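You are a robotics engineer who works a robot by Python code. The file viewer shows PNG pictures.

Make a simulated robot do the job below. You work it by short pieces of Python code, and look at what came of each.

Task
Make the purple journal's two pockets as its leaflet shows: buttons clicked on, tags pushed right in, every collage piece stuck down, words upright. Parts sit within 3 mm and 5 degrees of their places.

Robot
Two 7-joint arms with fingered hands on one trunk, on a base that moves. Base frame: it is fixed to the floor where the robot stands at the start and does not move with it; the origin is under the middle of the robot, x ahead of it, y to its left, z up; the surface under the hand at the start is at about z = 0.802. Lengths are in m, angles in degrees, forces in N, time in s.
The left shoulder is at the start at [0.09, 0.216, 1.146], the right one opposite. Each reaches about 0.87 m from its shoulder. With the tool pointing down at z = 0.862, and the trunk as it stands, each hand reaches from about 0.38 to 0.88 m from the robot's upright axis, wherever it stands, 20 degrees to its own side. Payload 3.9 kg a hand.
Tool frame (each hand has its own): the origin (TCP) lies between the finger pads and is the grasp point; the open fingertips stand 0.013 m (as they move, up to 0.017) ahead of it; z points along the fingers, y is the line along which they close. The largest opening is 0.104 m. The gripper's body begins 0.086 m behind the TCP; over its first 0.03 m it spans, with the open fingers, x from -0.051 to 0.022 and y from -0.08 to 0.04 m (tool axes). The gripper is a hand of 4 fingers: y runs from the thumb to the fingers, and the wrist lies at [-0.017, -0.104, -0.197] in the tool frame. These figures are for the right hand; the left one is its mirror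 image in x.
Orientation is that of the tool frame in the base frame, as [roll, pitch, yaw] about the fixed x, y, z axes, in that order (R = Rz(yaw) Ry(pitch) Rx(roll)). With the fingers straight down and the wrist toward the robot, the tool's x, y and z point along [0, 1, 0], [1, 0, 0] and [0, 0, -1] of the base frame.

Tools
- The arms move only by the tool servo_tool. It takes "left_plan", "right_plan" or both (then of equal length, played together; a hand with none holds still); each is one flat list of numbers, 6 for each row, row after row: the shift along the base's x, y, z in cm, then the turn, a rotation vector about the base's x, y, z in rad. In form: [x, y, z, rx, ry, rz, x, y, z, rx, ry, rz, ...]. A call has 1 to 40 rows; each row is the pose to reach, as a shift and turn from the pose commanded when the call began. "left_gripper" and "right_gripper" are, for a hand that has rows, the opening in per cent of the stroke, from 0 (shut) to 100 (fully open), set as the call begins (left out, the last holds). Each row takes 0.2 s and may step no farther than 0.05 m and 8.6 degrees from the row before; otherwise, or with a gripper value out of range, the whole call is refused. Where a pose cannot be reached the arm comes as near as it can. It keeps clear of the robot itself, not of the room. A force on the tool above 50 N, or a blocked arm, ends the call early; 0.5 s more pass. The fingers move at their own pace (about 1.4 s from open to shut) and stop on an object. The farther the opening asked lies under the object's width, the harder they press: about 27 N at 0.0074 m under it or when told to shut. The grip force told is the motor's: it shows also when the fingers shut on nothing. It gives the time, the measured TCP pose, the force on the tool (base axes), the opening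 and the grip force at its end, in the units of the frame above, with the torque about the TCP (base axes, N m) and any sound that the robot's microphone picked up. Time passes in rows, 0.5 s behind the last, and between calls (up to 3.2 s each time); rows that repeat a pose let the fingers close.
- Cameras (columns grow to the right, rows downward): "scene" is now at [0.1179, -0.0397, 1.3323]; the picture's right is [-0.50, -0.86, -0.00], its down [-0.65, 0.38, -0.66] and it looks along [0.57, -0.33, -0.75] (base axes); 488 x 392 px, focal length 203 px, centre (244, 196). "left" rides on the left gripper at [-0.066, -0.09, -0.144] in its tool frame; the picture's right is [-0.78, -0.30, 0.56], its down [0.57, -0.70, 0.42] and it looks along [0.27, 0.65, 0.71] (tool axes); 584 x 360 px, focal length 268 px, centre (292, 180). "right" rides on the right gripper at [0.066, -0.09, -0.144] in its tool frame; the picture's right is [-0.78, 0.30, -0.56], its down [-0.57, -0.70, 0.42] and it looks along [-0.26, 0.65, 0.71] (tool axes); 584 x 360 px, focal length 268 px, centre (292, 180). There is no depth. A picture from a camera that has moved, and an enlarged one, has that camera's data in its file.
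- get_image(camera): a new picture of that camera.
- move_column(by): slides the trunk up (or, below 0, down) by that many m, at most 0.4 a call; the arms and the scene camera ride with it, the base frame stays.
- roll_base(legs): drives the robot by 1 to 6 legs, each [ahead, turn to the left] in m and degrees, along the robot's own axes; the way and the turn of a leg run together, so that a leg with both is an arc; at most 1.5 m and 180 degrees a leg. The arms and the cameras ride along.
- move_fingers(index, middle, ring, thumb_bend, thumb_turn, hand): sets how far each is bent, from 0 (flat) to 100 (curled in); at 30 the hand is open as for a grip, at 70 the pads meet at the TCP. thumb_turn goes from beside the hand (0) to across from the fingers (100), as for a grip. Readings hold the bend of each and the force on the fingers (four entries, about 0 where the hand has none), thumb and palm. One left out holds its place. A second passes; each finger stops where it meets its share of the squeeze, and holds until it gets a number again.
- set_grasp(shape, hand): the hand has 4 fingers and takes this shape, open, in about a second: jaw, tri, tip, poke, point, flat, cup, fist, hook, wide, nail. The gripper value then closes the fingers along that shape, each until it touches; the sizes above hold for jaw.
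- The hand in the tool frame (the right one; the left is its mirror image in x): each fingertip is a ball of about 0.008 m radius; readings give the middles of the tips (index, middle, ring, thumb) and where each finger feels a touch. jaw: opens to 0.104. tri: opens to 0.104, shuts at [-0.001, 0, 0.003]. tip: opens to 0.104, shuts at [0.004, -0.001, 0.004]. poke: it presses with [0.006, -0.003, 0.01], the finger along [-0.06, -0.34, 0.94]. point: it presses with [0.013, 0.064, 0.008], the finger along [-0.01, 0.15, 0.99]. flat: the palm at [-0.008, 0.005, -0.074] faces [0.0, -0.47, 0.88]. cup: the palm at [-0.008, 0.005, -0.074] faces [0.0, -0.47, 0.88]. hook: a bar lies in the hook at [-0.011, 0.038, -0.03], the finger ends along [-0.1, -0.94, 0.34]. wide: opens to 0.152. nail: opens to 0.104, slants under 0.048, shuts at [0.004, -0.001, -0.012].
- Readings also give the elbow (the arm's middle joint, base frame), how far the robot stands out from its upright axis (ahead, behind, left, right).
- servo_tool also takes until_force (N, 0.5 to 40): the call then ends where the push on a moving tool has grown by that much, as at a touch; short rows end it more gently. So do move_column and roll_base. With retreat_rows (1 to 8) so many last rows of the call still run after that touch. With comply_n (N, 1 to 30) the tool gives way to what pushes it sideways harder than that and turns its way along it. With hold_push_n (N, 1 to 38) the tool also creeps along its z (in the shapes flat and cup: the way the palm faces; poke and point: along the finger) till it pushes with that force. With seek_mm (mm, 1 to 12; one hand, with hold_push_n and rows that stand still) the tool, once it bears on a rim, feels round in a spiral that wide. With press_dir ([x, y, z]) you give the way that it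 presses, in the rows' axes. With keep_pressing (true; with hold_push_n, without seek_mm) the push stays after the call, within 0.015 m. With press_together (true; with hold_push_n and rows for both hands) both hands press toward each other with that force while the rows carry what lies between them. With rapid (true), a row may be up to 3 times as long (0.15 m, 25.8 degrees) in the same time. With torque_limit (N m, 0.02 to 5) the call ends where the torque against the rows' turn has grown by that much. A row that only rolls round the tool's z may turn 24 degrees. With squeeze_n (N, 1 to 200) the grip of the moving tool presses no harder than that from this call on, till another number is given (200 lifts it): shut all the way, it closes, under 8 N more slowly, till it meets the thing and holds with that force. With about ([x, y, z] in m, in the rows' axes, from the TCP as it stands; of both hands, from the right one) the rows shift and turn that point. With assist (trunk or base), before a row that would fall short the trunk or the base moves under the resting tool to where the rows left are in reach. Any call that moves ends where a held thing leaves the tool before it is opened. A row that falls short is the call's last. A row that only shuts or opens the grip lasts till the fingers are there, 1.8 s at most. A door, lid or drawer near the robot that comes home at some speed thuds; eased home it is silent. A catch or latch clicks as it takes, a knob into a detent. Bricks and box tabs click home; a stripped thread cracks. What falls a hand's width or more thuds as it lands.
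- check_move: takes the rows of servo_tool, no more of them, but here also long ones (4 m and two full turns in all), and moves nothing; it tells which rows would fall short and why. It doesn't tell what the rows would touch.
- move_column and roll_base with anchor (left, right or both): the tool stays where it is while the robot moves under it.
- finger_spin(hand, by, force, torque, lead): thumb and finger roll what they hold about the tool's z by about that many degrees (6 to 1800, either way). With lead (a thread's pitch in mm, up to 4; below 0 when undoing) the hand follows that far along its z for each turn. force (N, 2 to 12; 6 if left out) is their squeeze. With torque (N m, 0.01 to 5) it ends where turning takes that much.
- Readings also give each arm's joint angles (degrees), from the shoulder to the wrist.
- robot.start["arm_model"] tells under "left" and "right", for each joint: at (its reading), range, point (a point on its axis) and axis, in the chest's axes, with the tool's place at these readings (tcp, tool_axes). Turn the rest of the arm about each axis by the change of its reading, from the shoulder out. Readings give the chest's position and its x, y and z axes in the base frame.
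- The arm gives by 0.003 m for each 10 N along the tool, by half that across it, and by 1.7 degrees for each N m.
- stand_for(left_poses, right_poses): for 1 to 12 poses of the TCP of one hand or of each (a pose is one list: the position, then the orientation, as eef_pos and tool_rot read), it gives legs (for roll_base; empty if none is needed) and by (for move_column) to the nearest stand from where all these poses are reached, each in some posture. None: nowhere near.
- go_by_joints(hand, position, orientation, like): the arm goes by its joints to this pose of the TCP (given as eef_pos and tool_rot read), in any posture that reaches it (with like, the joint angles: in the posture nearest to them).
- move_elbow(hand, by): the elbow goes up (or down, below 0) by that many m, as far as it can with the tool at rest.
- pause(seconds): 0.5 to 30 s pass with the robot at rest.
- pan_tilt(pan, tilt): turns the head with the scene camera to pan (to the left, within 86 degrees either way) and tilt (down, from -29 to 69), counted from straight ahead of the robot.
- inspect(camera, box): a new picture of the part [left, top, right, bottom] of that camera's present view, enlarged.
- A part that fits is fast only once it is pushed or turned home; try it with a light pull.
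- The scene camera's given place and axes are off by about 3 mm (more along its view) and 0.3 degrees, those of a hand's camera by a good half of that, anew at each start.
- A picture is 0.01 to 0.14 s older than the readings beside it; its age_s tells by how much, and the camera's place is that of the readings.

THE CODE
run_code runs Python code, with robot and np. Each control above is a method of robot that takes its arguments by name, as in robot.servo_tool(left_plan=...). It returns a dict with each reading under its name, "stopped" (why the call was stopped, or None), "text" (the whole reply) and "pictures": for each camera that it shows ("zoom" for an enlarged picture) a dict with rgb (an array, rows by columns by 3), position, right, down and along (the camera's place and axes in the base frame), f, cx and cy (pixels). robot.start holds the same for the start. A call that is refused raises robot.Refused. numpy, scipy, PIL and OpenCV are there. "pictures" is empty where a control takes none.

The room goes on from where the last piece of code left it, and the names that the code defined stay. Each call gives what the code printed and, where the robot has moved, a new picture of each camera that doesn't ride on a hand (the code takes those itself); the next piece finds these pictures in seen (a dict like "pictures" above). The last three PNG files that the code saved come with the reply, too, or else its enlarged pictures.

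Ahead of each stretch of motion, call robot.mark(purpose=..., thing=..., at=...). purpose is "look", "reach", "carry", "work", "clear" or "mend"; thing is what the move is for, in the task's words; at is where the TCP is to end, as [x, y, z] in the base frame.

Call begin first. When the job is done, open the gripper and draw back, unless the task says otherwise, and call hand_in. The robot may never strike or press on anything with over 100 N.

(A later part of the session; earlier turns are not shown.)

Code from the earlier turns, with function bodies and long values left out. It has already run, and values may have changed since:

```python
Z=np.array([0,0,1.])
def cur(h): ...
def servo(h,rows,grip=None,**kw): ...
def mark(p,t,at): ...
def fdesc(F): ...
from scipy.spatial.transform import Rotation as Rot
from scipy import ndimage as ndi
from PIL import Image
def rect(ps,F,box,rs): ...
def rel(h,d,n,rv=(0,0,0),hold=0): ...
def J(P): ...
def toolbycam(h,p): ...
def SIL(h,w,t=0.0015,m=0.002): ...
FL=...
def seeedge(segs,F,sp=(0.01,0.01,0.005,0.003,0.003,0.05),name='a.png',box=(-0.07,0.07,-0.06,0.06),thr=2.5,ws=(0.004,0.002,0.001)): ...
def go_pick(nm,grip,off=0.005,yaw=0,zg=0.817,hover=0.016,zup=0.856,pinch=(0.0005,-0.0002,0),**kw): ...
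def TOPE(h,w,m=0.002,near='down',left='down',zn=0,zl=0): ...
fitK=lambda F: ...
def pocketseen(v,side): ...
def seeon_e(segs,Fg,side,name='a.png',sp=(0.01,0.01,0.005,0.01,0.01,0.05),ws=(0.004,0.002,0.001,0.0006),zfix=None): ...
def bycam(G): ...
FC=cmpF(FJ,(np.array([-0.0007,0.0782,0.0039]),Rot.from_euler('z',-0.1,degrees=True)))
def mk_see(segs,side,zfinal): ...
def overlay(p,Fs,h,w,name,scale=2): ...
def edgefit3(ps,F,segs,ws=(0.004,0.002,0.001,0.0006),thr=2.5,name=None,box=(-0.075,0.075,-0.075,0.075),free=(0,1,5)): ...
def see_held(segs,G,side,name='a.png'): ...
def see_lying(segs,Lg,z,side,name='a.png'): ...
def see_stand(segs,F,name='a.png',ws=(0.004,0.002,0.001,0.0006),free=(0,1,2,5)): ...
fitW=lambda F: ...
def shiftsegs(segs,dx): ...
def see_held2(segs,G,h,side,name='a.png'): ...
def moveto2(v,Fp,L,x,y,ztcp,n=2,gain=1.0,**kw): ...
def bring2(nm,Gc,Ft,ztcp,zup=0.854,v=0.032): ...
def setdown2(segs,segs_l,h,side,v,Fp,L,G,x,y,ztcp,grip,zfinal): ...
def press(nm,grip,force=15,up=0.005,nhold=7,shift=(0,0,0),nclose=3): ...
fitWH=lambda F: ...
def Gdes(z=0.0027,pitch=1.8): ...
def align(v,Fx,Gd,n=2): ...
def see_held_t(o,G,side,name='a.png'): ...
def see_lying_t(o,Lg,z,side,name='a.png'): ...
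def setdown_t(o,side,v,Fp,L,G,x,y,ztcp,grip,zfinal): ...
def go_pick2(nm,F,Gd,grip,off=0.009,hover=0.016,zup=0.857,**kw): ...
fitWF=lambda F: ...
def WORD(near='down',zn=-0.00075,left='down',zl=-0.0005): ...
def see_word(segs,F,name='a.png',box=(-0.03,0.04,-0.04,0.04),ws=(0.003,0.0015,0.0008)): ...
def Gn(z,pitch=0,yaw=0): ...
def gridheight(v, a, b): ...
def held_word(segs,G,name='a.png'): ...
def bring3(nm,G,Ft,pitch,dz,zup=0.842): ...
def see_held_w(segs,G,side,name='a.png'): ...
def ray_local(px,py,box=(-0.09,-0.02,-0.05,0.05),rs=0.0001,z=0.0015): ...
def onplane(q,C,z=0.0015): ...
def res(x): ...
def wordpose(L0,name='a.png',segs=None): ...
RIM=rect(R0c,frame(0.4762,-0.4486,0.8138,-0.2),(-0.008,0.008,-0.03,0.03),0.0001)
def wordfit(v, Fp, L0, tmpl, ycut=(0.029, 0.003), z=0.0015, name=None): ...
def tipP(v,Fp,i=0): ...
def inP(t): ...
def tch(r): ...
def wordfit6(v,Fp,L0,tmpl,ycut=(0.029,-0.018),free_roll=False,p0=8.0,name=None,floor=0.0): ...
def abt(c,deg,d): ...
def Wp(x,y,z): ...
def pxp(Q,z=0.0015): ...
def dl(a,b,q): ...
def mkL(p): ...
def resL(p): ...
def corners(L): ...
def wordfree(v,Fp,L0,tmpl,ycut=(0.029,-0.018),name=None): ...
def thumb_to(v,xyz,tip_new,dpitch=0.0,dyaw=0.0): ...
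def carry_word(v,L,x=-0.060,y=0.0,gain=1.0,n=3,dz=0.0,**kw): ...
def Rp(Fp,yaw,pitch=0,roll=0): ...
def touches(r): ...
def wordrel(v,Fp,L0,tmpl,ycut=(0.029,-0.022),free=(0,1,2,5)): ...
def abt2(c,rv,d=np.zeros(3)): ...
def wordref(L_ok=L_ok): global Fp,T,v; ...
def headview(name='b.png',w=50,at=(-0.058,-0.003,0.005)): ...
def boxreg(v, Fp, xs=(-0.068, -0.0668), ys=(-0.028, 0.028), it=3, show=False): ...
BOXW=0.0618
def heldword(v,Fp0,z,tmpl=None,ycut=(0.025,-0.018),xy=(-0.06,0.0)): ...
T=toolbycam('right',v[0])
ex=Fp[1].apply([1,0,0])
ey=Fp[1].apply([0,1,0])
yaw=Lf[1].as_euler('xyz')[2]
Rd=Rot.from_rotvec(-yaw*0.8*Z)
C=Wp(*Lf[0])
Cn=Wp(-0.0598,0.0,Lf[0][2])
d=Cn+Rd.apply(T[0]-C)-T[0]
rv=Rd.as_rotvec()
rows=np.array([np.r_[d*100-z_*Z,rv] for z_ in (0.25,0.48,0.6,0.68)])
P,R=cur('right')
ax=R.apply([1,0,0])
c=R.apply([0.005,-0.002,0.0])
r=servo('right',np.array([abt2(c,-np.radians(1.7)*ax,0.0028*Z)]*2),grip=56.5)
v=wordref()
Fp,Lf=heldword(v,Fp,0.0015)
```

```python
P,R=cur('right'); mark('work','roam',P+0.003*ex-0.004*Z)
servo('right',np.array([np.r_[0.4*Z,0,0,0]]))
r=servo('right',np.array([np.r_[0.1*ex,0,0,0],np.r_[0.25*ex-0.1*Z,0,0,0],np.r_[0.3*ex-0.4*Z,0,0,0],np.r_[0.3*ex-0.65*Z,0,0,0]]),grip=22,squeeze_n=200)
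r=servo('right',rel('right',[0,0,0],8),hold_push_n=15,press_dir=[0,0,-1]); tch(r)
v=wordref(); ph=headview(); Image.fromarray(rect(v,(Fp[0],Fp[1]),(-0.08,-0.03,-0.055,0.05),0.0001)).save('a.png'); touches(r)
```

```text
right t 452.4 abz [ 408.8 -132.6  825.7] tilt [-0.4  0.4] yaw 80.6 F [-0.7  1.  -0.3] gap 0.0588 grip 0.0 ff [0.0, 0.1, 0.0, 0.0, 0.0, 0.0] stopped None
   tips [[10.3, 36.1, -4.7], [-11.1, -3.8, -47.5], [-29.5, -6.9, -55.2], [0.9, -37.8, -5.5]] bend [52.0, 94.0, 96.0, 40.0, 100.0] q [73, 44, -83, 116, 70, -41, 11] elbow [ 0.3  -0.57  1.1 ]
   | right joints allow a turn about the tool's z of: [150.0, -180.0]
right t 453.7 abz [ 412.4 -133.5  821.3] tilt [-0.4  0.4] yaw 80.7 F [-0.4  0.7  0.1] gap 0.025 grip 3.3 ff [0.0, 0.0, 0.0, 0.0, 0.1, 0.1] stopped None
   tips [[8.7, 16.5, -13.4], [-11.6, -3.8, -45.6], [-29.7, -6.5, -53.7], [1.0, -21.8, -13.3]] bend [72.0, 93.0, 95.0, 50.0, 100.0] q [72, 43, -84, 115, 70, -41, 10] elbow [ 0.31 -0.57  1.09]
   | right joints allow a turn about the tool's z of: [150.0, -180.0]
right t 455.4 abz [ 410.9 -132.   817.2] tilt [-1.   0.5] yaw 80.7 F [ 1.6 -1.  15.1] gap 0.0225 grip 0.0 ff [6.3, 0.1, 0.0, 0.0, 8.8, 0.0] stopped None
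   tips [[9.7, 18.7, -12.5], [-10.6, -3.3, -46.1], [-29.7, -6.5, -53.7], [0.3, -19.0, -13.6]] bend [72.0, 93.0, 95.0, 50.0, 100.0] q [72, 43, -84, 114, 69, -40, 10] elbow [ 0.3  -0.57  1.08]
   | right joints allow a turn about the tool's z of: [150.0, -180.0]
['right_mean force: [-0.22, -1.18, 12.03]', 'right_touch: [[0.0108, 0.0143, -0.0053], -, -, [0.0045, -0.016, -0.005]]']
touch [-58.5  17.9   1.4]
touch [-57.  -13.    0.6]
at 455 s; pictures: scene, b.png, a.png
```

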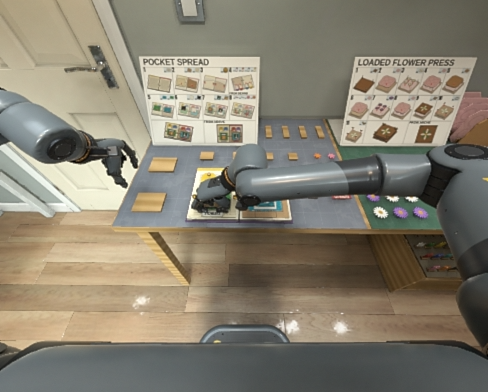

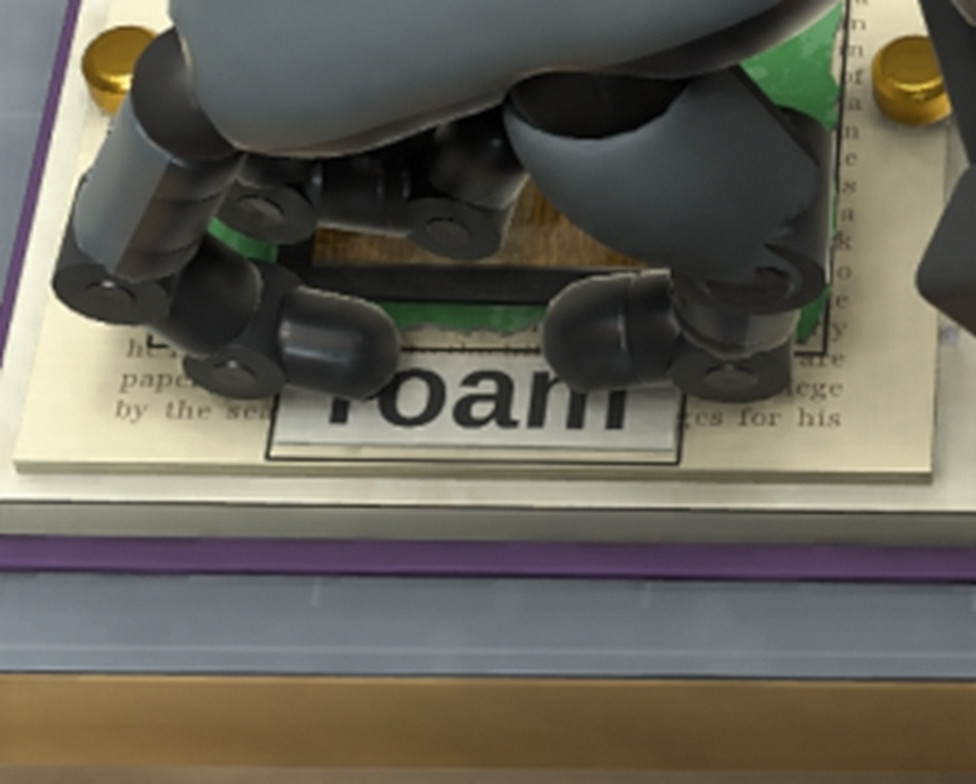

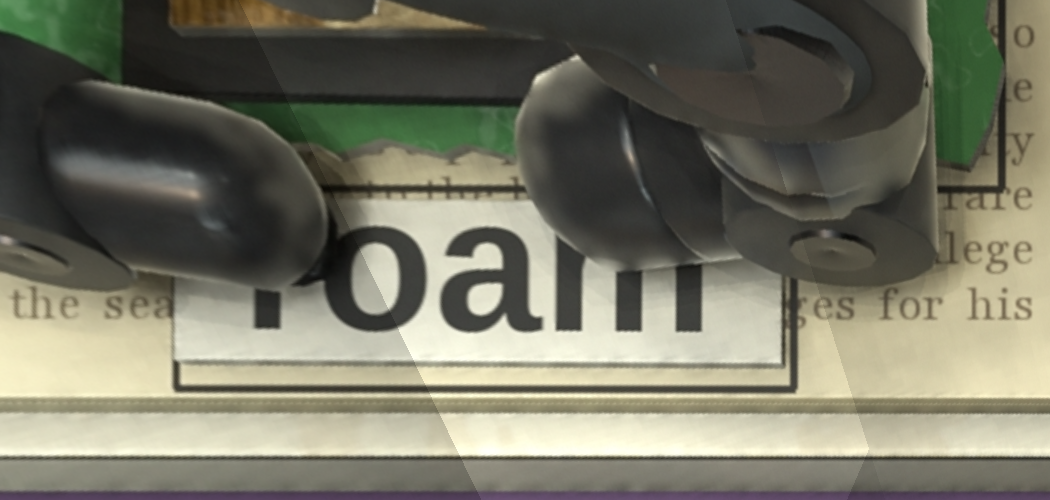

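```python
P,R=cur('right'); mark('work','roam',P+0.007*Z)
servo('right',np.array([np.r_[1.2*Z,0,0,0]]))
servo('right',np.array([np.r_[0.5*Z-0.15*ex,0,0,0],np.r_[0.8*Z-0.3*ex,0,0,0],np.r_[0.7*Z-0.3*ex,0,0,0]]),grip=55)
v=wordref(); Fp,Lf=heldword(v,Fp,0.0015)
```

```text
right t 456.1 abz [ 410.7 -132.7  820.2] tilt [-0.6  0.3] yaw 80.7 F [-0.1 -0.  -1.1] gap 0.0239 grip 0.1 ff [0.0, 0.1, 0.0, 0.0, 0.1, 0.0] stopped None
   tips [[8.6, 21.3, -10.1], [-10.6, -3.3, -46.1], [-29.7, -6.5, -53.7], [-0.3, -23.4, -11.1]] bend [70.0, 93.0, 95.0, 50.0, 100.0] q [72, 43, -84, 115, 69, -41, 10] elbow [ 0.3  -0.57  1.09]
   | right joints allow a turn about the tool's z of: [150.0, -180.0]
right t 457.0 abz [ 409.4 -132.7  825.5] tilt [-0.6  0.3] yaw 80.6 F [-0.2  0.5 -0.1] gap 0.0573 grip 0.0 ff [0.1, 0.1, 0.0, 0.1, 0.1, 0.0] stopped None
   tips [[10.5, 35.7, -5.6], [-10.6, -3.3, -46.1], [-29.7, -6.5, -53.7], [0.2, -36.7, -7.1]] bend [54.0, 93.0, 95.0, 40.0, 100.0] q [72, 44, -83, 116, 70, -41, 10] elbow [ 0.3  -0.57  1.09]
   | right joints allow a turn about the tool's z of: [150.0, -180.0]
ncc 0.99 word [-59.   -0.1   1.5] [ 0.   0.  -0.2]
res 0.0456 word [-58.98  -0.15   1.53] [-0.11 -0.18 -0.28]
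[[-50.8, 29.8, 0.0], [-51.1, -30.2, 0.1], [-67.1, -30.1, 0.1], [-66.8, 29.9, -0.1]]
tips [[-57.9, 37.4, 12.9], [-58.8, -35.7, 13.5]]
at 457 s; pictures: scene, a.png
```

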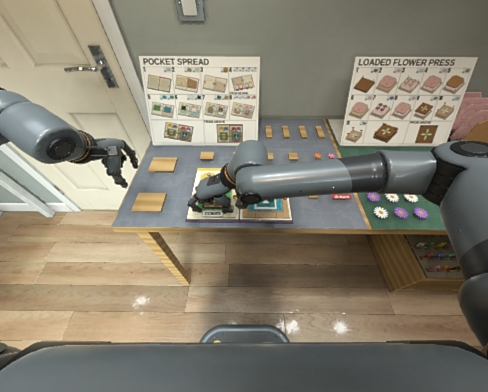

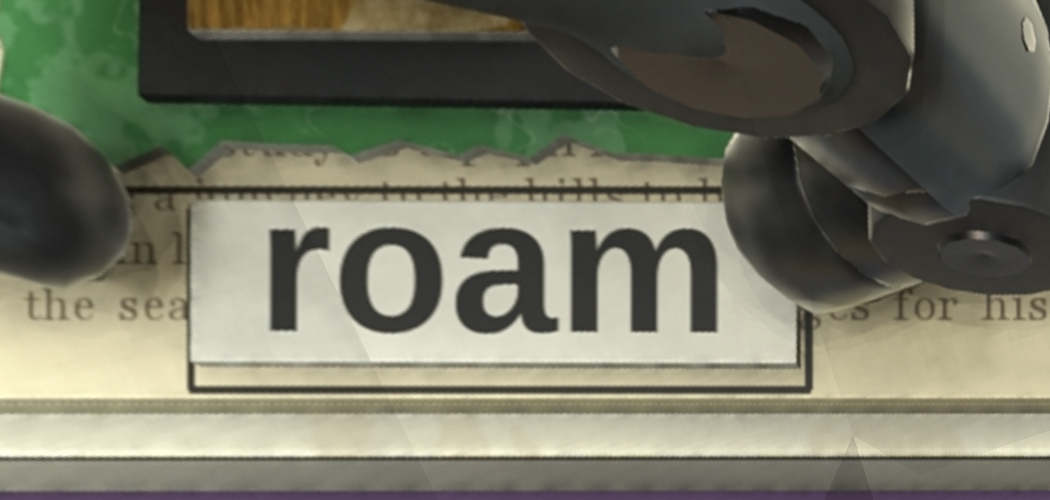

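```python
P,R=cur('right'); mark('work','roam',P-0.0027*Z+0.004*ey)
rows=np.array([np.r_[-0.27*Z+0.05*ey,0,0,0]]+[np.r_[-0.27*Z+k*ey,0,0,0] for k in (0.25,0.37,0.47,0.55,0.6)])
r=servo('right',rows,until_force=1.7); tch(r)
v=wordref(); Fp,Lf=heldword(v,Fp,0.0015); touches(r)
```

```text
right t 458.5 abz [ 408.4 -126.5  823.6] tilt [-0.6  0.3] yaw 80.7 F [ 0.8 -1.   0.6] gap 0.0573 grip 0.1 ff [0.0, 0.0, 0.0, 0.1, 0.3, 0.0] stopped None
   tips [[10.5, 35.7, -5.6], [-10.6, -3.3, -46.1], [-29.7, -6.5, -53.7], [-0.5, -37.7, -7.6]] bend [54.0, 93.0, 95.0, 40.0, 100.0] q [72, 43, -83, 115, 69, -41, 11] elbow [ 0.31 -0.56  1.09]
   | right joints allow a turn about the tool's z of: [150.0, -180.0]
[]
ncc 0.99 word [-58.9  -0.1   1.5] [ 0.   0.  -0.2]
res 0.0485 word [-59.04  -0.22   1.69] [-0.11 -0.23 -0.33]
[[-50.9, 29.7, 0.2], [-51.2, -30.3, 0.3], [-67.2, -30.2, 0.2], [-66.9, 29.8, 0.1]]
tips [[-59.2, 42.9, 10.1], [-59.2, -31.4, 11.3]]
Traceback (most recent call last):
  File "code236", line 4, in <module>
    v=wordref(); Fp,Lf=heldword(v,Fp,0.0015); touches(r)
                                              ~~~~~~~^^^
  File "code224", line 6, in touches
    for t in r['right_touch']:
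             ~^^^^^^^^^^^^^^^
KeyError: 'right_touch'
at 459 s; pictures: scene, a.png
```

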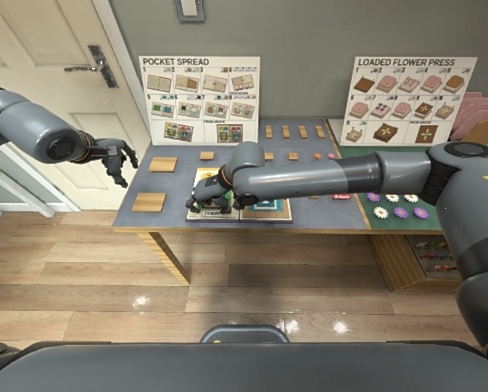

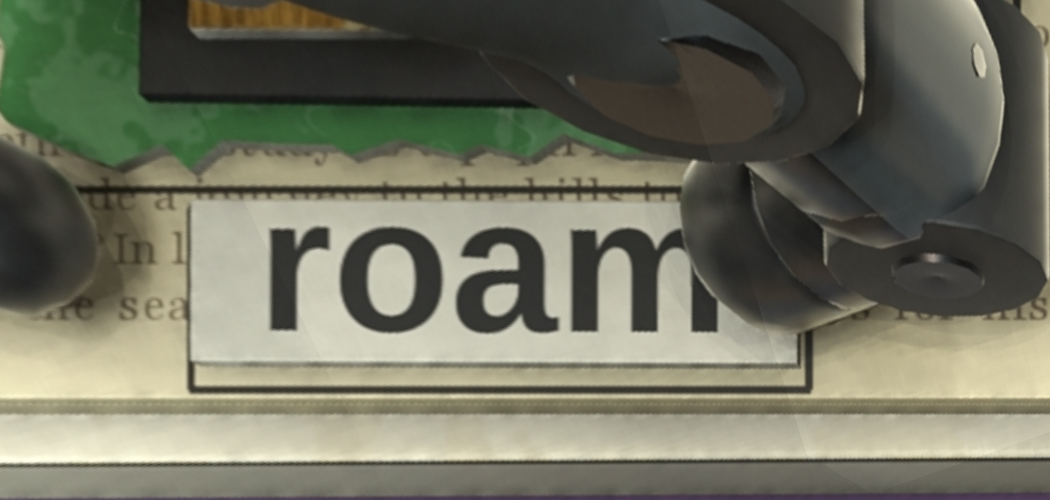

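```python
def touches(r):
    for t in r.get('right_touch',[]) or []:
        if t is not None and not isinstance(t,str): print('touch',np.round(inP(t)*1000,1))
r=servo('right',rel('right',0.0008*ey-0.0002*Z,1)); tch(r)
v=wordref(); Fp,Lf=heldword(v,Fp,0.0015); touches(r)
print({k:np.round(fdesc(x),1) for k,x in FL.items() if k in ('dream','orange','pink')} if isinstance(FL['dream'],tuple) else FL)
```

```text
right t 458.8 abz [ 408.4 -126.4  823.6] tilt [-0.6  0.3] yaw 80.7 F [-0.6  0.1  0.4] gap 0.0573 grip 0.0 ff [0.0, 0.1, 0.0, 0.0, 0.2, 0.0] stopped None
   tips [[10.5, 35.7, -5.6], [-10.6, -3.3, -46.1], [-29.7, -6.5, -53.7], [-0.5, -37.7, -7.6]] bend [54.0, 93.0, 95.0, 40.0, 100.0] q [72, 43, -83, 115, 69, -41, 11] elbow [ 0.31 -0.56  1.09]
   | right joints allow a turn about the tool's z of: [150.0, -180.0]
[]
ncc 0.99 word [-58.9  -0.1   1.5] [ 0.   0.  -0.2]
res 0.0489 word [-59.08  -0.26   1.76] [-0.17 -0.22 -0.33]
[[-50.9, 29.7, 0.2], [-51.2, -30.3, 0.4], [-67.2, -30.2, 0.3], [-66.9, 29.8, 0.1]]
tips [[-59.2, 42.9, 10.1], [-59.2, -31.3, 11.3]]
{'dream': array([ 476. , -538.5,  813.8,    0. ,    0. ,    0. ])}
at 459 s; pictures: scene, a.png
```

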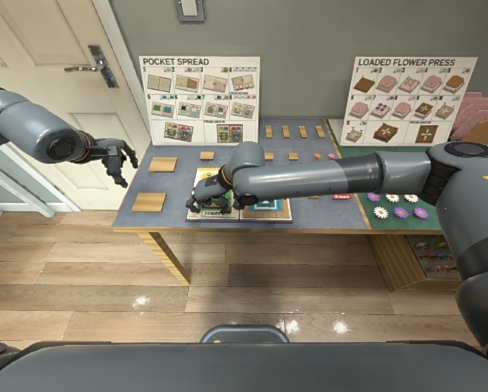

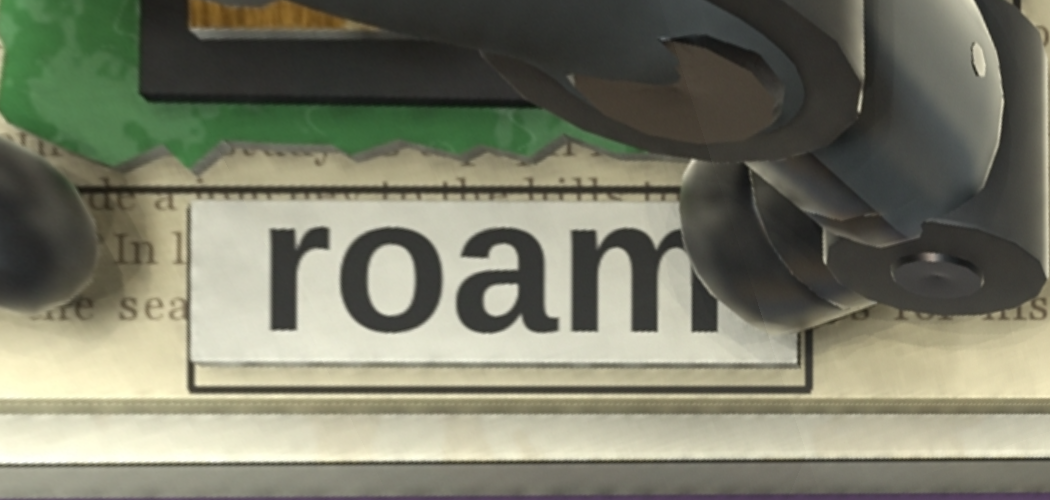

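```python
rows=np.array([np.r_[-0.04*Z+k*ey,0,0,0] for k in (0.05,0.11,0.16,0.16)])
r=servo('right',rows,until_force=1.8); tch(r)
v=wordref(); Fp,Lf=heldword(v,Fp,0.0015); touches(r); print(FL.keys())
```

```text
right t 460.2 abz [ 408.6 -125.3  823.1] tilt [-0.5  0.3] yaw 80.7 F [0.  0.  1.6] gap 0.0574 grip 0.1 ff [0.1, 0.0, 0.0, 0.0, 1.1, 0.1] stopped stopped in row 4 (right hand): the force on the tool changed by as much as was asked; the commanded pose now lies on the row's line, as far along as the tool got
   tips [[10.5, 35.7, -5.6], [-10.6, -3.3, -46.1], [-29.7, -6.5, -53.7], [0.2, -37.1, -7.2]] bend [54.0, 93.0, 95.0, 40.0, 100.0] q [72, 42, -83, 114, 69, -42, 11] elbow [ 0.31 -0.56  1.09]
   | right joints allow a turn about the tool's z of: [150.0, -180.0]
   | stopped in row 4 (right hand): the force on the tool changed by as much as was asked; the commanded pose now lies on the row's line, as far along as the tool got
['right_touch: [-, -, -, [0.0053, -0.0347, 0.0026]]']
ncc 0.98 word [-58.9  -0.1   1.5] [ 0.   0.  -0.2]
res 0.0909 word [-58.9   -0.07   1.4 ] [ 0.11 -0.45 -0.32]
[[-50.7, 29.9, 0.0], [-51.1, -30.1, -0.1], [-67.1, -30.0, -0.2], [-66.7, 30.0, -0.1]]
tips [[-59.1, 44.9, 10.2], [-59.7, -28.6, 11.3]]
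touch [-64.4 -25.4   1.5]
dict_keys(['black mat', 'white mat', 'waterfall photo', 'wheat photo', 'roam', 'dream', 'orange flower', 'pink flower'])
at 460 s; pictures: scene, a.png
```

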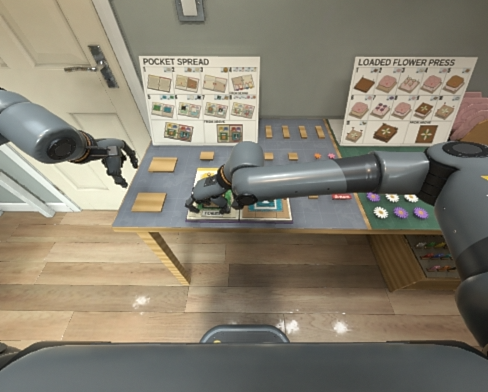

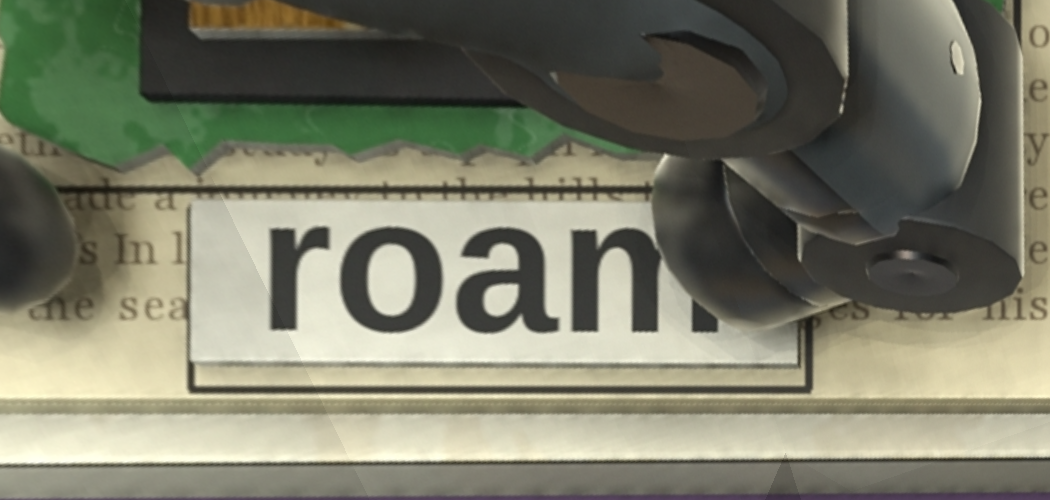

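```python
servo('right',np.array([np.r_[-0.45*ey+0.03*Z,0,0,0],np.r_[-0.75*ey,0,0,0],np.r_[-0.75*ey-0.14*Z,0,0,0]]))
r=servo('right',np.array([np.r_[k*ey,0,0,0] for k in (0.15,0.27,0.37,0.45,0.52)]),until_force=1.8); tch(r)
v=wordref(); Fp,Lf=heldword(v,Fp,0.0015); touches(r)
```

```text
right t 461.3 abz [ 409.6 -132.8  823.5] tilt [-0.6  0.2] yaw 80.7 F [0.5 1.  2.4] gap 0.0571 grip 0.1 ff [0.0, 0.0, 0.0, 0.0, 2.5, 0.0] stopped None
   tips [[10.5, 35.7, -5.6], [-10.6, -3.3, -46.1], [-29.7, -6.5, -53.7], [0.2, -37.1, -7.2]] bend [54.0, 93.0, 95.0, 40.0, 100.0] q [72, 44, -83, 115, 69, -41, 10] elbow [ 0.3  -0.57  1.09]
   | right joints allow a turn about the tool's z of: [150.0, -180.0]
right t 462.4 abz [ 409.8 -132.2  824.1] tilt [-0.5  0.3] yaw 80.7 F [-0.4 -0.6 -0.1] gap 0.0573 grip 0.0 ff [0.0, 0.0, 0.0, 0.0, 0.8, 0.1] stopped stopped in row 3 (right hand): the force on the tool changed by as much as was asked; the commanded pose now lies on the row's line, as far along as the tool got
   tips [[10.5, 35.7, -5.6], [-10.6, -3.3, -46.1], [-29.7, -6.5, -53.7], [0.7, -36.8, -7.1]] bend [54.0, 93.0, 95.0, 40.0, 100.0] q [72, 43, -83, 115, 69, -41, 10] elbow [ 0.3  -0.57  1.09]
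   | right joints allow a turn about the tool's z of: [150.0, -180.0]
   | stopped in row 3 (right hand): the force on the tool changed by as much as was asked; the commanded pose now lies on the row's line, as far along as the tool got
['right_touch: [-, -, -, [0.0059, -0.0359, 0.0028]]']
ncc 0.99 word [-58.9  -0.1   1.5] [ 0.   0.  -0.1]
res 0.0468 word [-59.14  -0.33   1.89] [-0.34 -0.14 -0.37]
[[-50.9, 29.6, 0.2], [-51.3, -30.4, 0.6], [-67.3, -30.3, 0.6], [-66.9, 29.7, 0.2]]
tips [[-59.0, 38.1, 9.1], [-60.1, -35.0, 10.0]]
touch [-65.1 -33.3   0.2]
at 462 s; pictures: scene, a.png
```

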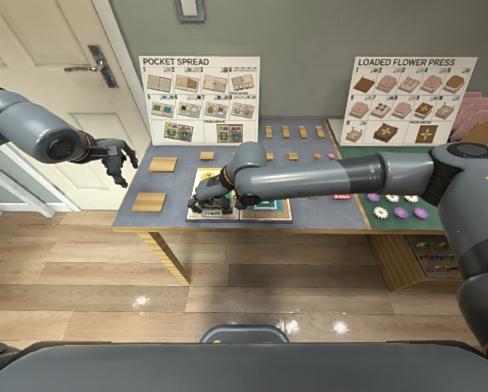

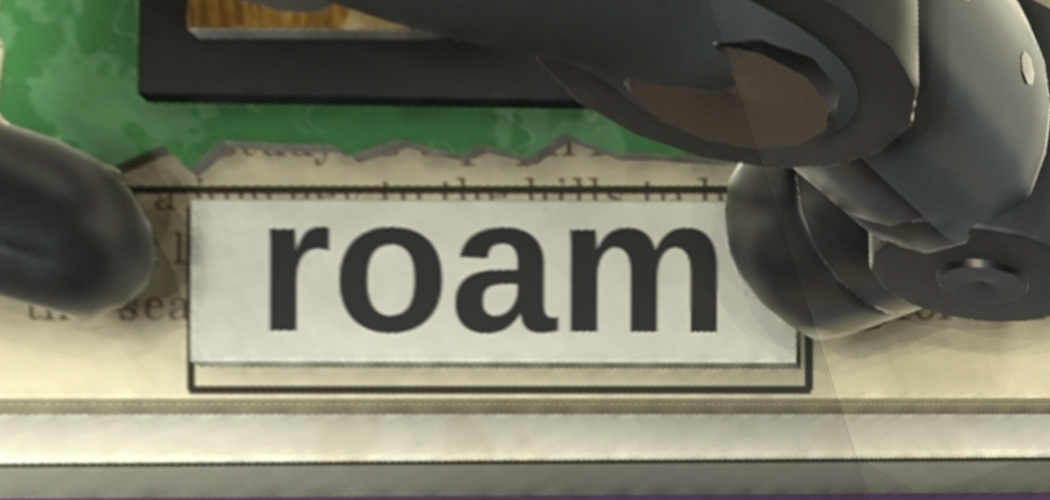

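```python
r=servo('right',np.array([np.r_[k*ey-0.02*Z,0,0,0] for k in (0.18,0.32,0.42,0.42,0.42)])); tch(r)
v=wordref(); Fp,Lf=heldword(v,Fp,0.0015); touches(r)
```

```text
right t 463.4 abz [ 409.7 -127.6  823.6] tilt [-0.5  0.3] yaw 80.7 F [ 0.2 -1.3  2.1] gap 0.0573 grip 0.1 ff [0.2, 0.0, 0.0, 0.0, 1.9, 0.0] stopped None
   tips [[10.5, 35.7, -5.6], [-10.6, -3.3, -46.1], [-29.7, -6.5, -53.7], [-0.7, -36.5, -6.9]] bend [54.0, 93.0, 95.0, 40.0, 100.0] q [72, 43, -83, 115, 69, -42, 11] elbow [ 0.31 -0.56  1.08]
   | right joints allow a turn about the tool's z of: [150.0, -180.0]
['right_mean force: [-0.4, -0.52, 1.07]', 'right_touch: [-, -, -, [0.0043, -0.0363, 0.0027]]']
ncc 0.99 word [-58.9   1.4   1.5] [0.  0.  0.1]
res 0.0470 word [-59.09   1.25   1.77] [-0.28 -0.25 -0.12]
[[-51.0, 31.2, 0.2], [-51.1, -28.8, 0.5], [-67.1, -28.7, 0.4], [-67.0, 31.3, 0.1]]
tips [[-59.6, 42.6, 9.0], [-59.2, -30.4, 9.7]]
touch [-64.  -29.4   0.1]
at 463 s; pictures: scene, a.png
```

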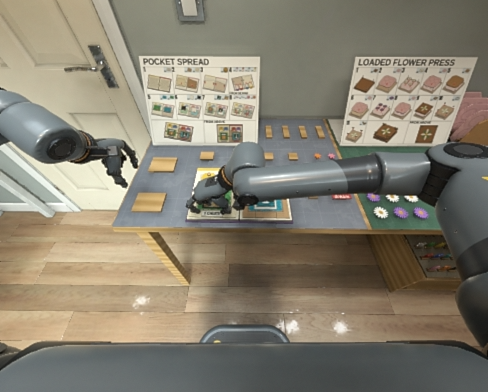

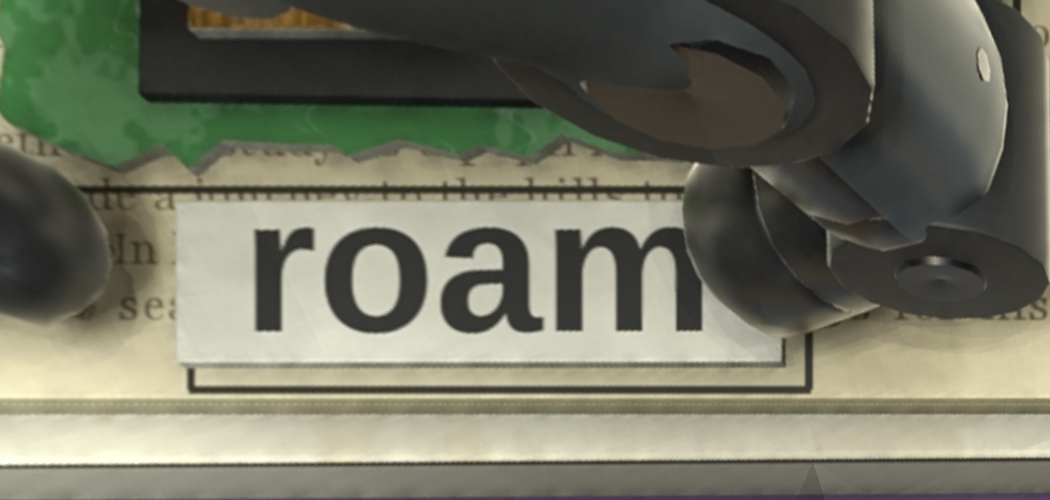

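```python
P,R=cur('right'); ax=R.apply([1,0,0]); c=R.apply([0.005,-0.002,0.002]); mark('mend','roam',P-0.0045*ey-0.002*Z)
r=servo('right',np.array([abt2(c,np.radians(0.5)*ax,-0.0025*ey)]+[abt2(c,np.radians(0.7)*ax,-0.0044*ey)]*3),hold_push_n=9,press_dir=[0,0,-1]); tch(r)
r=servo('right',np.array([abt2(c,np.radians(0.9)*ax,-0.001*Z)]*5),hold_push_n=8,press_dir=[0,0,-1],grip=50.5,squeeze_n=10); tch(r)
v=wordref(); Fp,Lf=heldword(v,Fp,0.0015); touches(r)
```

```text
right t 464.6 abz [ 408.5 -127.8  823.1] tilt [-0.2 -0.1] yaw 80.7 F [0.9 2.  9.9] gap 0.0569 grip 0.0 ff [2.5, 0.1, 0.1, 0.0, 6.9, 0.1] stopped None
   tips [[10.1, 36.0, -5.3], [-10.6, -3.3, -46.1], [-29.7, -6.5, -53.7], [-0.2, -36.8, -7.4]] bend [53.0, 93.0, 95.0, 40.0, 100.0] q [72, 43, -83, 115, 69, -42, 10] elbow [ 0.31 -0.57  1.09]
   | right joints allow a turn about the tool's z of: [150.0, -180.0]
['right_mean force: [0.74, 1.46, 8.77]', 'right_touch: [[0.0148, 0.0345, 0.0028], -, -, [0.0044, -0.0339, 0.0027]]']
right t 465.9 abz [ 408.  -129.3  820.8] tilt [ 0.3 -0.3] yaw 80.8 F [0.7 1.8 8.2] gap 0.0554 grip 10.1 ff [10.8, 0.1, 0.0, 0.0, 8.2, 0.0] stopped None
   tips [[10.0, 31.6, -6.7], [-11.1, -2.8, -54.2], [-30.0, -5.6, -62.6], [-0.3, -33.5, -8.3]] bend [57.0, 99.0, 100.0, 38.0, 100.0] q [72, 42, -83, 114, 70, -42, 10] elbow [ 0.31 -0.56  1.09]
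   | right joints allow a turn about the tool's z of: [150.0, -180.0]
['right_mean force: [0.2, 1.63, 7.28]', 'right_touch: [[0.0086, 0.0301, 0.001], -, -, [0.0011, -0.0298, 0.0013]]']
ncc 0.76 word [-59.5   2.4   1.5] [0.  0.  0.5]
res 0.0568 word [-56.5    5.68  -4.53] [-0.47 -0.2  -0.15]
[[-48.4, 35.7, -6.2], [-48.6, -24.3, -5.8], [-64.6, -24.3, -5.8], [-64.4, 35.7, -6.3]]
tips [[-57.1, 38.2, 1.5], [-56.4, -27.7, 3.5]]
touch [-56.   36.5  -6.2]
touch [-57.3 -23.9  -6.1]
at 466 s; pictures: scene, a.png
```

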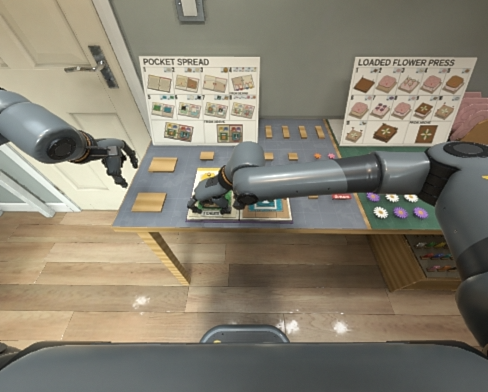

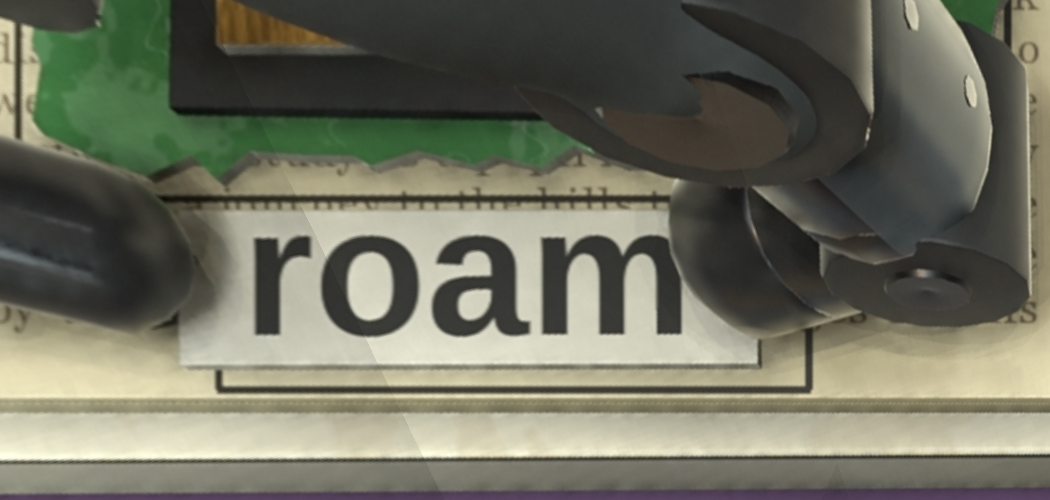

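```python
def boxreg(v,Fp,xs=(-0.0680,-0.0670),ys=(-0.028,0.028),it=3,show=False,w0=0.004):
    rs=0.00005; cam=np.array(v[0]['position'])
    for k in range(it):
        box=(-0.074,-0.064,-0.037,0.037); im=rect(v,Fp,box,rs).astype(float).mean(2); X=box[1]-(np.arange(im.shape[0])+0.5)*rs; Y=box[3]-(np.arange(im.shape[1])+0.5)*rs
        def dark(pr,C,c0,w=0.0022):
            g=ndi.gaussian_filter1d(pr,5,order=2); m=np.where(abs(C-c0)<w)[0]; j=m[np.argmax(g[m])]; return C[j]+(C[1]-C[0])*0.5*(g[j-1]-g[j+1])/(g[j-1]-2*g[j]+g[j+1])
        yy=np.linspace(ys[0],ys[1],15); xx=np.array([dark(im[:,abs(Y-y)<0.0015].mean(1),X,-0.069,0.0022 if k==0 else 0.0006) for y in yy]); a,b=np.polyfit(yy,xx,1)
        for _ in range(2):
            ok=abs(xx-(a*yy+b))<0.0002; a,b=np.polyfit(yy[ok],xx[ok],1)
        sd=[]
        for y0 in (0.031,-0.031):
            o=a*y0+b+0.069; sd.append(dark(im[(X>xs[0]+o)&(X<xs[1]+o)].mean(0),Y,y0,w0 if k==0 else 0.0007))
        s=(sd[0]-sd[1])/BOXW; ym=(sd[0]+sd[1])/2; Pm=Fp[0]+Fp[1].apply([a*ym+b,ym,0]); Pm=cam+(Pm-cam)/s
        Rn=Fp[1]*Rot.from_euler('z',-np.arctan(a)); Fp=(Pm-Rn.apply([-0.069,0,0]),Rn)
        if show: print(np.round([a*57.3,b*1000,sd[0]*1000,sd[1]*1000],2))
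    return Fp
Fp,Lf=heldword(v,(FC[0]+0.001*ey,FC[1]),0.0018,xy=(-0.059,0.004)); print(np.round((Fp[0]-FC[0])*1000,1))
```

```text
ncc 0.99 word [-59.2   3.9   1.8] [0.  0.  0.1]
res 0.0568 word [-59.26   3.77   1.98] [-0.47 -0.2  -0.15]
[[-51.2, 33.7, 0.3], [-51.3, -26.3, 0.8], [-67.3, -26.2, 0.7], [-67.2, 33.8, 0.2]]
tips [[-59.9, 36.3, 8.0], [-59.2, -29.6, 10.0]]
[-0.6  0.3  0.4]
at 466 s; pictures: a.png
```

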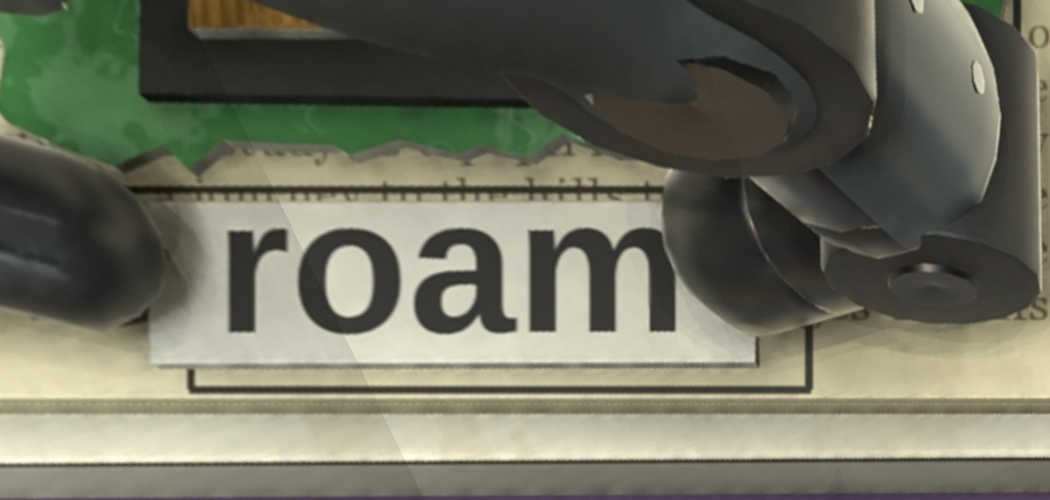

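```python
P,R=cur('right'); mark('mend','roam',P-0.0038*ey)
rows=np.array([np.r_[z_*Z+y_*ey,0,0,0] for z_,y_ in ((0.4,0),(1.0,-0.03),(1.7,-0.06),(2.0,-0.1),(1.9,-0.1),(1.4,-0.1),(1.0,-0.1))])
r=servo('right',rows,squeeze_n=4); tch(r)
v=wordref(); Fp,Lf=heldword(v,(FC[0],FC[1]),0.007,xy=(-0.059,0.001))
```

```text
right t 467.7 abz [ 408.7 -130.4  825.6] tilt [ 0.9 -0.6] yaw 80.7 F [-0.1  0.1  0.1] gap 0.0537 grip 3.8 ff [2.0, 0.0, 0.0, 0.0, 2.0, 0.0] stopped None
   tips [[9.5, 31.7, -7.8], [-11.1, -2.8, -54.2], [-30.0, -5.6, -62.6], [0.4, -34.1, -9.1]] bend [58.0, 99.0, 100.0, 40.0, 100.0] q [73, 43, -83, 115, 71, -43, 10] elbow [ 0.31 -0.56  1.09]
   | right joints allow a turn about the tool's z of: [150.0, -180.0]
['right_touch: [[0.0055, 0.0297, 0.0009], -, -, [-0.0024, -0.0306, -0.0002]]']
ncc 0.99 word [-57.8   1.8   7. ] [0.  0.  0.2]
res 0.0515 word [-58.16   1.44   7.73] [-0.82 -0.33 -0.19]
[[-50.0, 31.4, 5.8], [-50.3, -28.6, 6.7], [-66.3, -28.6, 6.6], [-66.0, 31.4, 5.8]]
tips [[-58.2, 34.5, 13.5], [-58.8, -31.9, 15.9]]
at 468 s; pictures: scene, a.png
```

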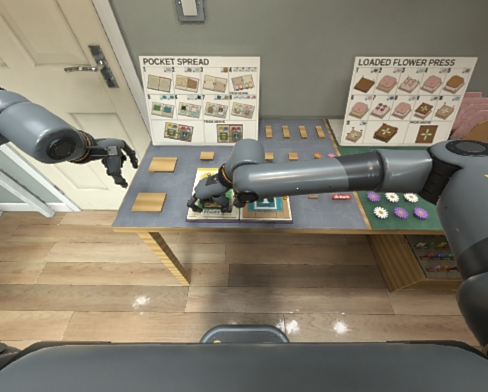

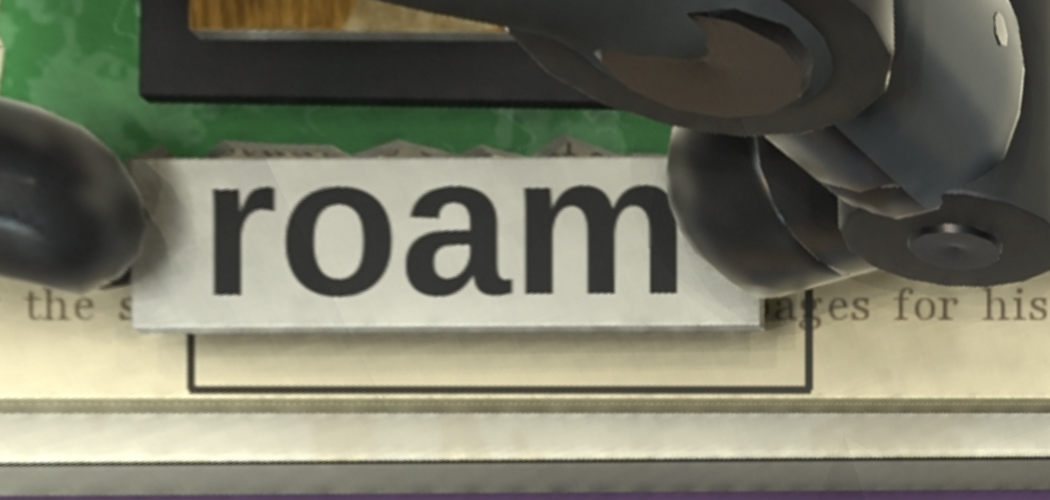

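```python
P,R=cur('right'); ax=R.apply([1,0,0]); c=R.apply([0.005,-0.002,0.0]); d=(-0.060-Lf[0][0])*ex-Lf[0][1]*ey; mark('mend','roam',P+d-0.0056*Z)
r=servo('right',np.array([abt2(c,-np.radians(0.6)*ax,d-z_*Z) for z_ in (0.0025,0.0045,0.0054)])); tch(r)
v=wordref(); Fp,Lf=heldword(v,Fp,0.0025)
if abs(Lf[0][0]+0.0597)<0.0011 and abs(Lf[0][1])<0.001:
    mark('clear','roam',cur('right')[0]+0.003*Z)
    r=servo('right',np.array([abt2(c,-np.radians(1.2)*ax,0.0028*Z)]*2),grip=56.5); tch(r)
    v=wordref(); Fp,Lf=heldword(v,Fp,0.0015)
```

```text
right t 468.5 abz [ 407.1 -132.7  821.5] tilt [ 0.  -0.6] yaw 80.9 F [-0.8 -0.  -0.7] gap 0.0537 grip 3.8 ff [2.1, 0.0, 0.0, 0.0, 2.0, 0.0] stopped None
   tips [[9.5, 31.7, -7.8], [-11.1, -2.8, -54.2], [-30.0, -5.6, -62.6], [0.4, -34.1, -9.1]] bend [58.0, 99.0, 100.0, 40.0, 100.0] q [72, 43, -83, 115, 69, -42, 10] elbow [ 0.31 -0.57  1.09]
   | right joints allow a turn about the tool's z of: [150.0, -180.0]
['right_touch: [[0.0049, 0.03, -0.0004], -, -, [-0.0011, -0.0294, 0.0001]]']
ncc 0.99 word [-59.7  -0.6   2.5] [0. 0. 0.]
res 0.0546 word [-59.8   -0.65   2.62] [-0.42 -0.75 -0.26]
[[-51.6, 29.3, 1.0], [-51.9, -30.7, 1.4], [-67.9, -30.6, 1.2], [-67.6, 29.4, 0.8]]
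tips [[-59.8, 32.4, 8.6], [-60.5, -34.0, 10.5]]
right t 469.4 abz [ 406.  -131.9  825.1] tilt [-0.6  0.3] yaw 80.8 F [0.4 1.2 1.4] gap 0.0578 grip 0.1 ff [0.0, 0.0, 0.1, 0.0, 1.1, 0.1] stopped None
   tips [[9.3, 33.9, -4.8], [-10.8, -3.7, -51.4], [-29.4, -5.5, -59.5], [-0.4, -36.0, -6.1]] bend [54.0, 97.0, 99.0, 38.0, 100.0] q [71, 44, -83, 116, 69, -42, 10] elbow [ 0.3  -0.57  1.09]
   | right joints allow a turn about the tool's z of: [150.0, -180.0]
['right_touch: [-, -, -, [0.0041, -0.034, 0.0044]]']
ncc 0.96 word [-60.2  -0.7   1.5] [ 0.   0.  -0.1]
res 0.0432 word [-61.45  -2.     3.91] [-0.23 -0.31 -0.11]
[[-53.4, 28.0, 2.3], [-53.5, -32.0, 2.6], [-69.5, -32.0, 2.5], [-69.4, 28.0, 2.2]]
tips [[-61.3, 33.3, 11.5], [-61.9, -37.3, 12.1]]
at 469 s; pictures: scene, a.png
```

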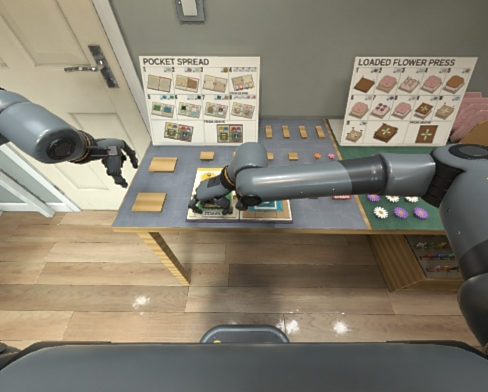

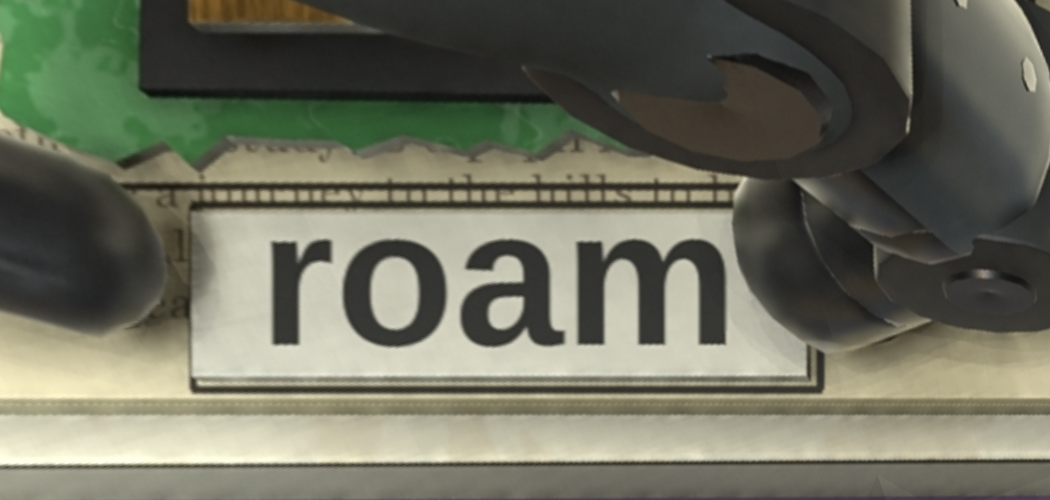

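```python
P,R=cur('right'); mark('work','roam',P+0.003*ex-0.006*Z)
servo('right',np.array([np.r_[0.4*Z,0,0,0]]))
r=servo('right',np.array([np.r_[0.1*ex,0,0,0],np.r_[0.25*ex-0.1*Z,0,0,0],np.r_[0.35*ex-0.4*Z,0,0,0],np.r_[0.35*ex-0.75*Z,0,0,0],np.r_[0.35*ex-0.9*Z,0,0,0]]),grip=10,squeeze_n=200)
r=servo('right',rel('right',[0,0,0],18),hold_push_n=25,press_dir=[0,0,-1]); tch(r)
v=wordref(); Fp=(FC[0],FC[1]); ph=headview(); Image.fromarray(rect(v,(Fp[0],Fp[1]),(-0.08,-0.03,-0.055,0.05),0.0001)).save('a.png'); touches(r); print([l for l in r['text'].split('\n') if not l.startswith(('left','right'))])
```

```text
right t 470.1 abz [ 406.5 -133.5  827.8] tilt [-0.6  0.3] yaw 80.8 F [-1.  -0.6 -0.1] gap 0.0588 grip 0.0 ff [0.0, 0.0, 0.1, 0.0, 0.0, 0.1] stopped None
   tips [[9.7, 36.1, -3.8], [-11.5, -3.2, -47.0], [-30.2, -6.9, -56.3], [0.4, -38.2, -6.2]] bend [52.0, 94.0, 96.0, 40.0, 100.0] q [72, 44, -82, 116, 69, -42, 10] elbow [ 0.3  -0.57  1.09]
   | right joints allow a turn about the tool's z of: [150.0, -180.0]
right t 471.6 abz [ 409.9 -133.5  818.8] tilt [-0.6  0.3] yaw 80.8 F [ 0.3 -0.4 -0.5] gap 0.0123 grip 10.6 ff [0.1, 0.0, 0.0, 0.1, 0.0, 0.0] stopped None
   tips [[8.3, 10.6, -12.4], [-10.7, -5.1, -46.2], [-29.9, -8.1, -53.8], [0.6, -15.6, -14.0]] bend [74.0, 93.0, 95.0, 50.0, 100.0] q [71, 44, -83, 115, 69, -41, 10] elbow [ 0.3  -0.57  1.08]
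   | right joints allow a turn about the tool's z of: [150.0, -180.0]
right t 475.3 abz [ 411.3 -132.3  812.3] tilt [-1.5  0.7] yaw 80.8 F [-1.  -2.  24.7] gap 0.0092 grip 1.0 ff [11.0, 0.1, 0.0, 0.0, 14.8, 0.1] stopped None
   tips [[7.4, 6.0, -16.9], [-10.8, -4.1, -47.0], [-29.4, -6.3, -55.5], [1.8, -8.5, -17.8]] bend [77.0, 94.0, 96.0, 50.0, 100.0] q [70, 43, -83, 114, 68, -40, 9] elbow [ 0.31 -0.57  1.08]
   | right joints allow a turn about the tool's z of: [110.0, -180.0]
['right_mean force: [-0.85, -2.08, 21.32]', 'right_touch: [[0.0107, 0.0065, -0.0099], -, -, [0.0053, -0.0092, -0.0101]]']
touch [-62.3  10.1   2.3]
touch [-59.4  -6.3   2.2]
['t: 475.3', 'trunk travel left (down, up): [-0.575, 0.365]', 'robot x, y, heading: [-0.0831, -0.2233, -7.6]', 'stands out: [0.561, 0.242, 0.577, 0.405]', 'chest position: [-0.083, -0.2233, 1.1228]', 'chest axes: [[0.9913, -0.1319, 0.0023], [0.1319, 0.9913, 0.0008], [-0.0024, -0.0005, 1.0]]', 'head pan, tilt: [0.1, 51.9]']
at 475 s; pictures: scene, b.png, a.png
```

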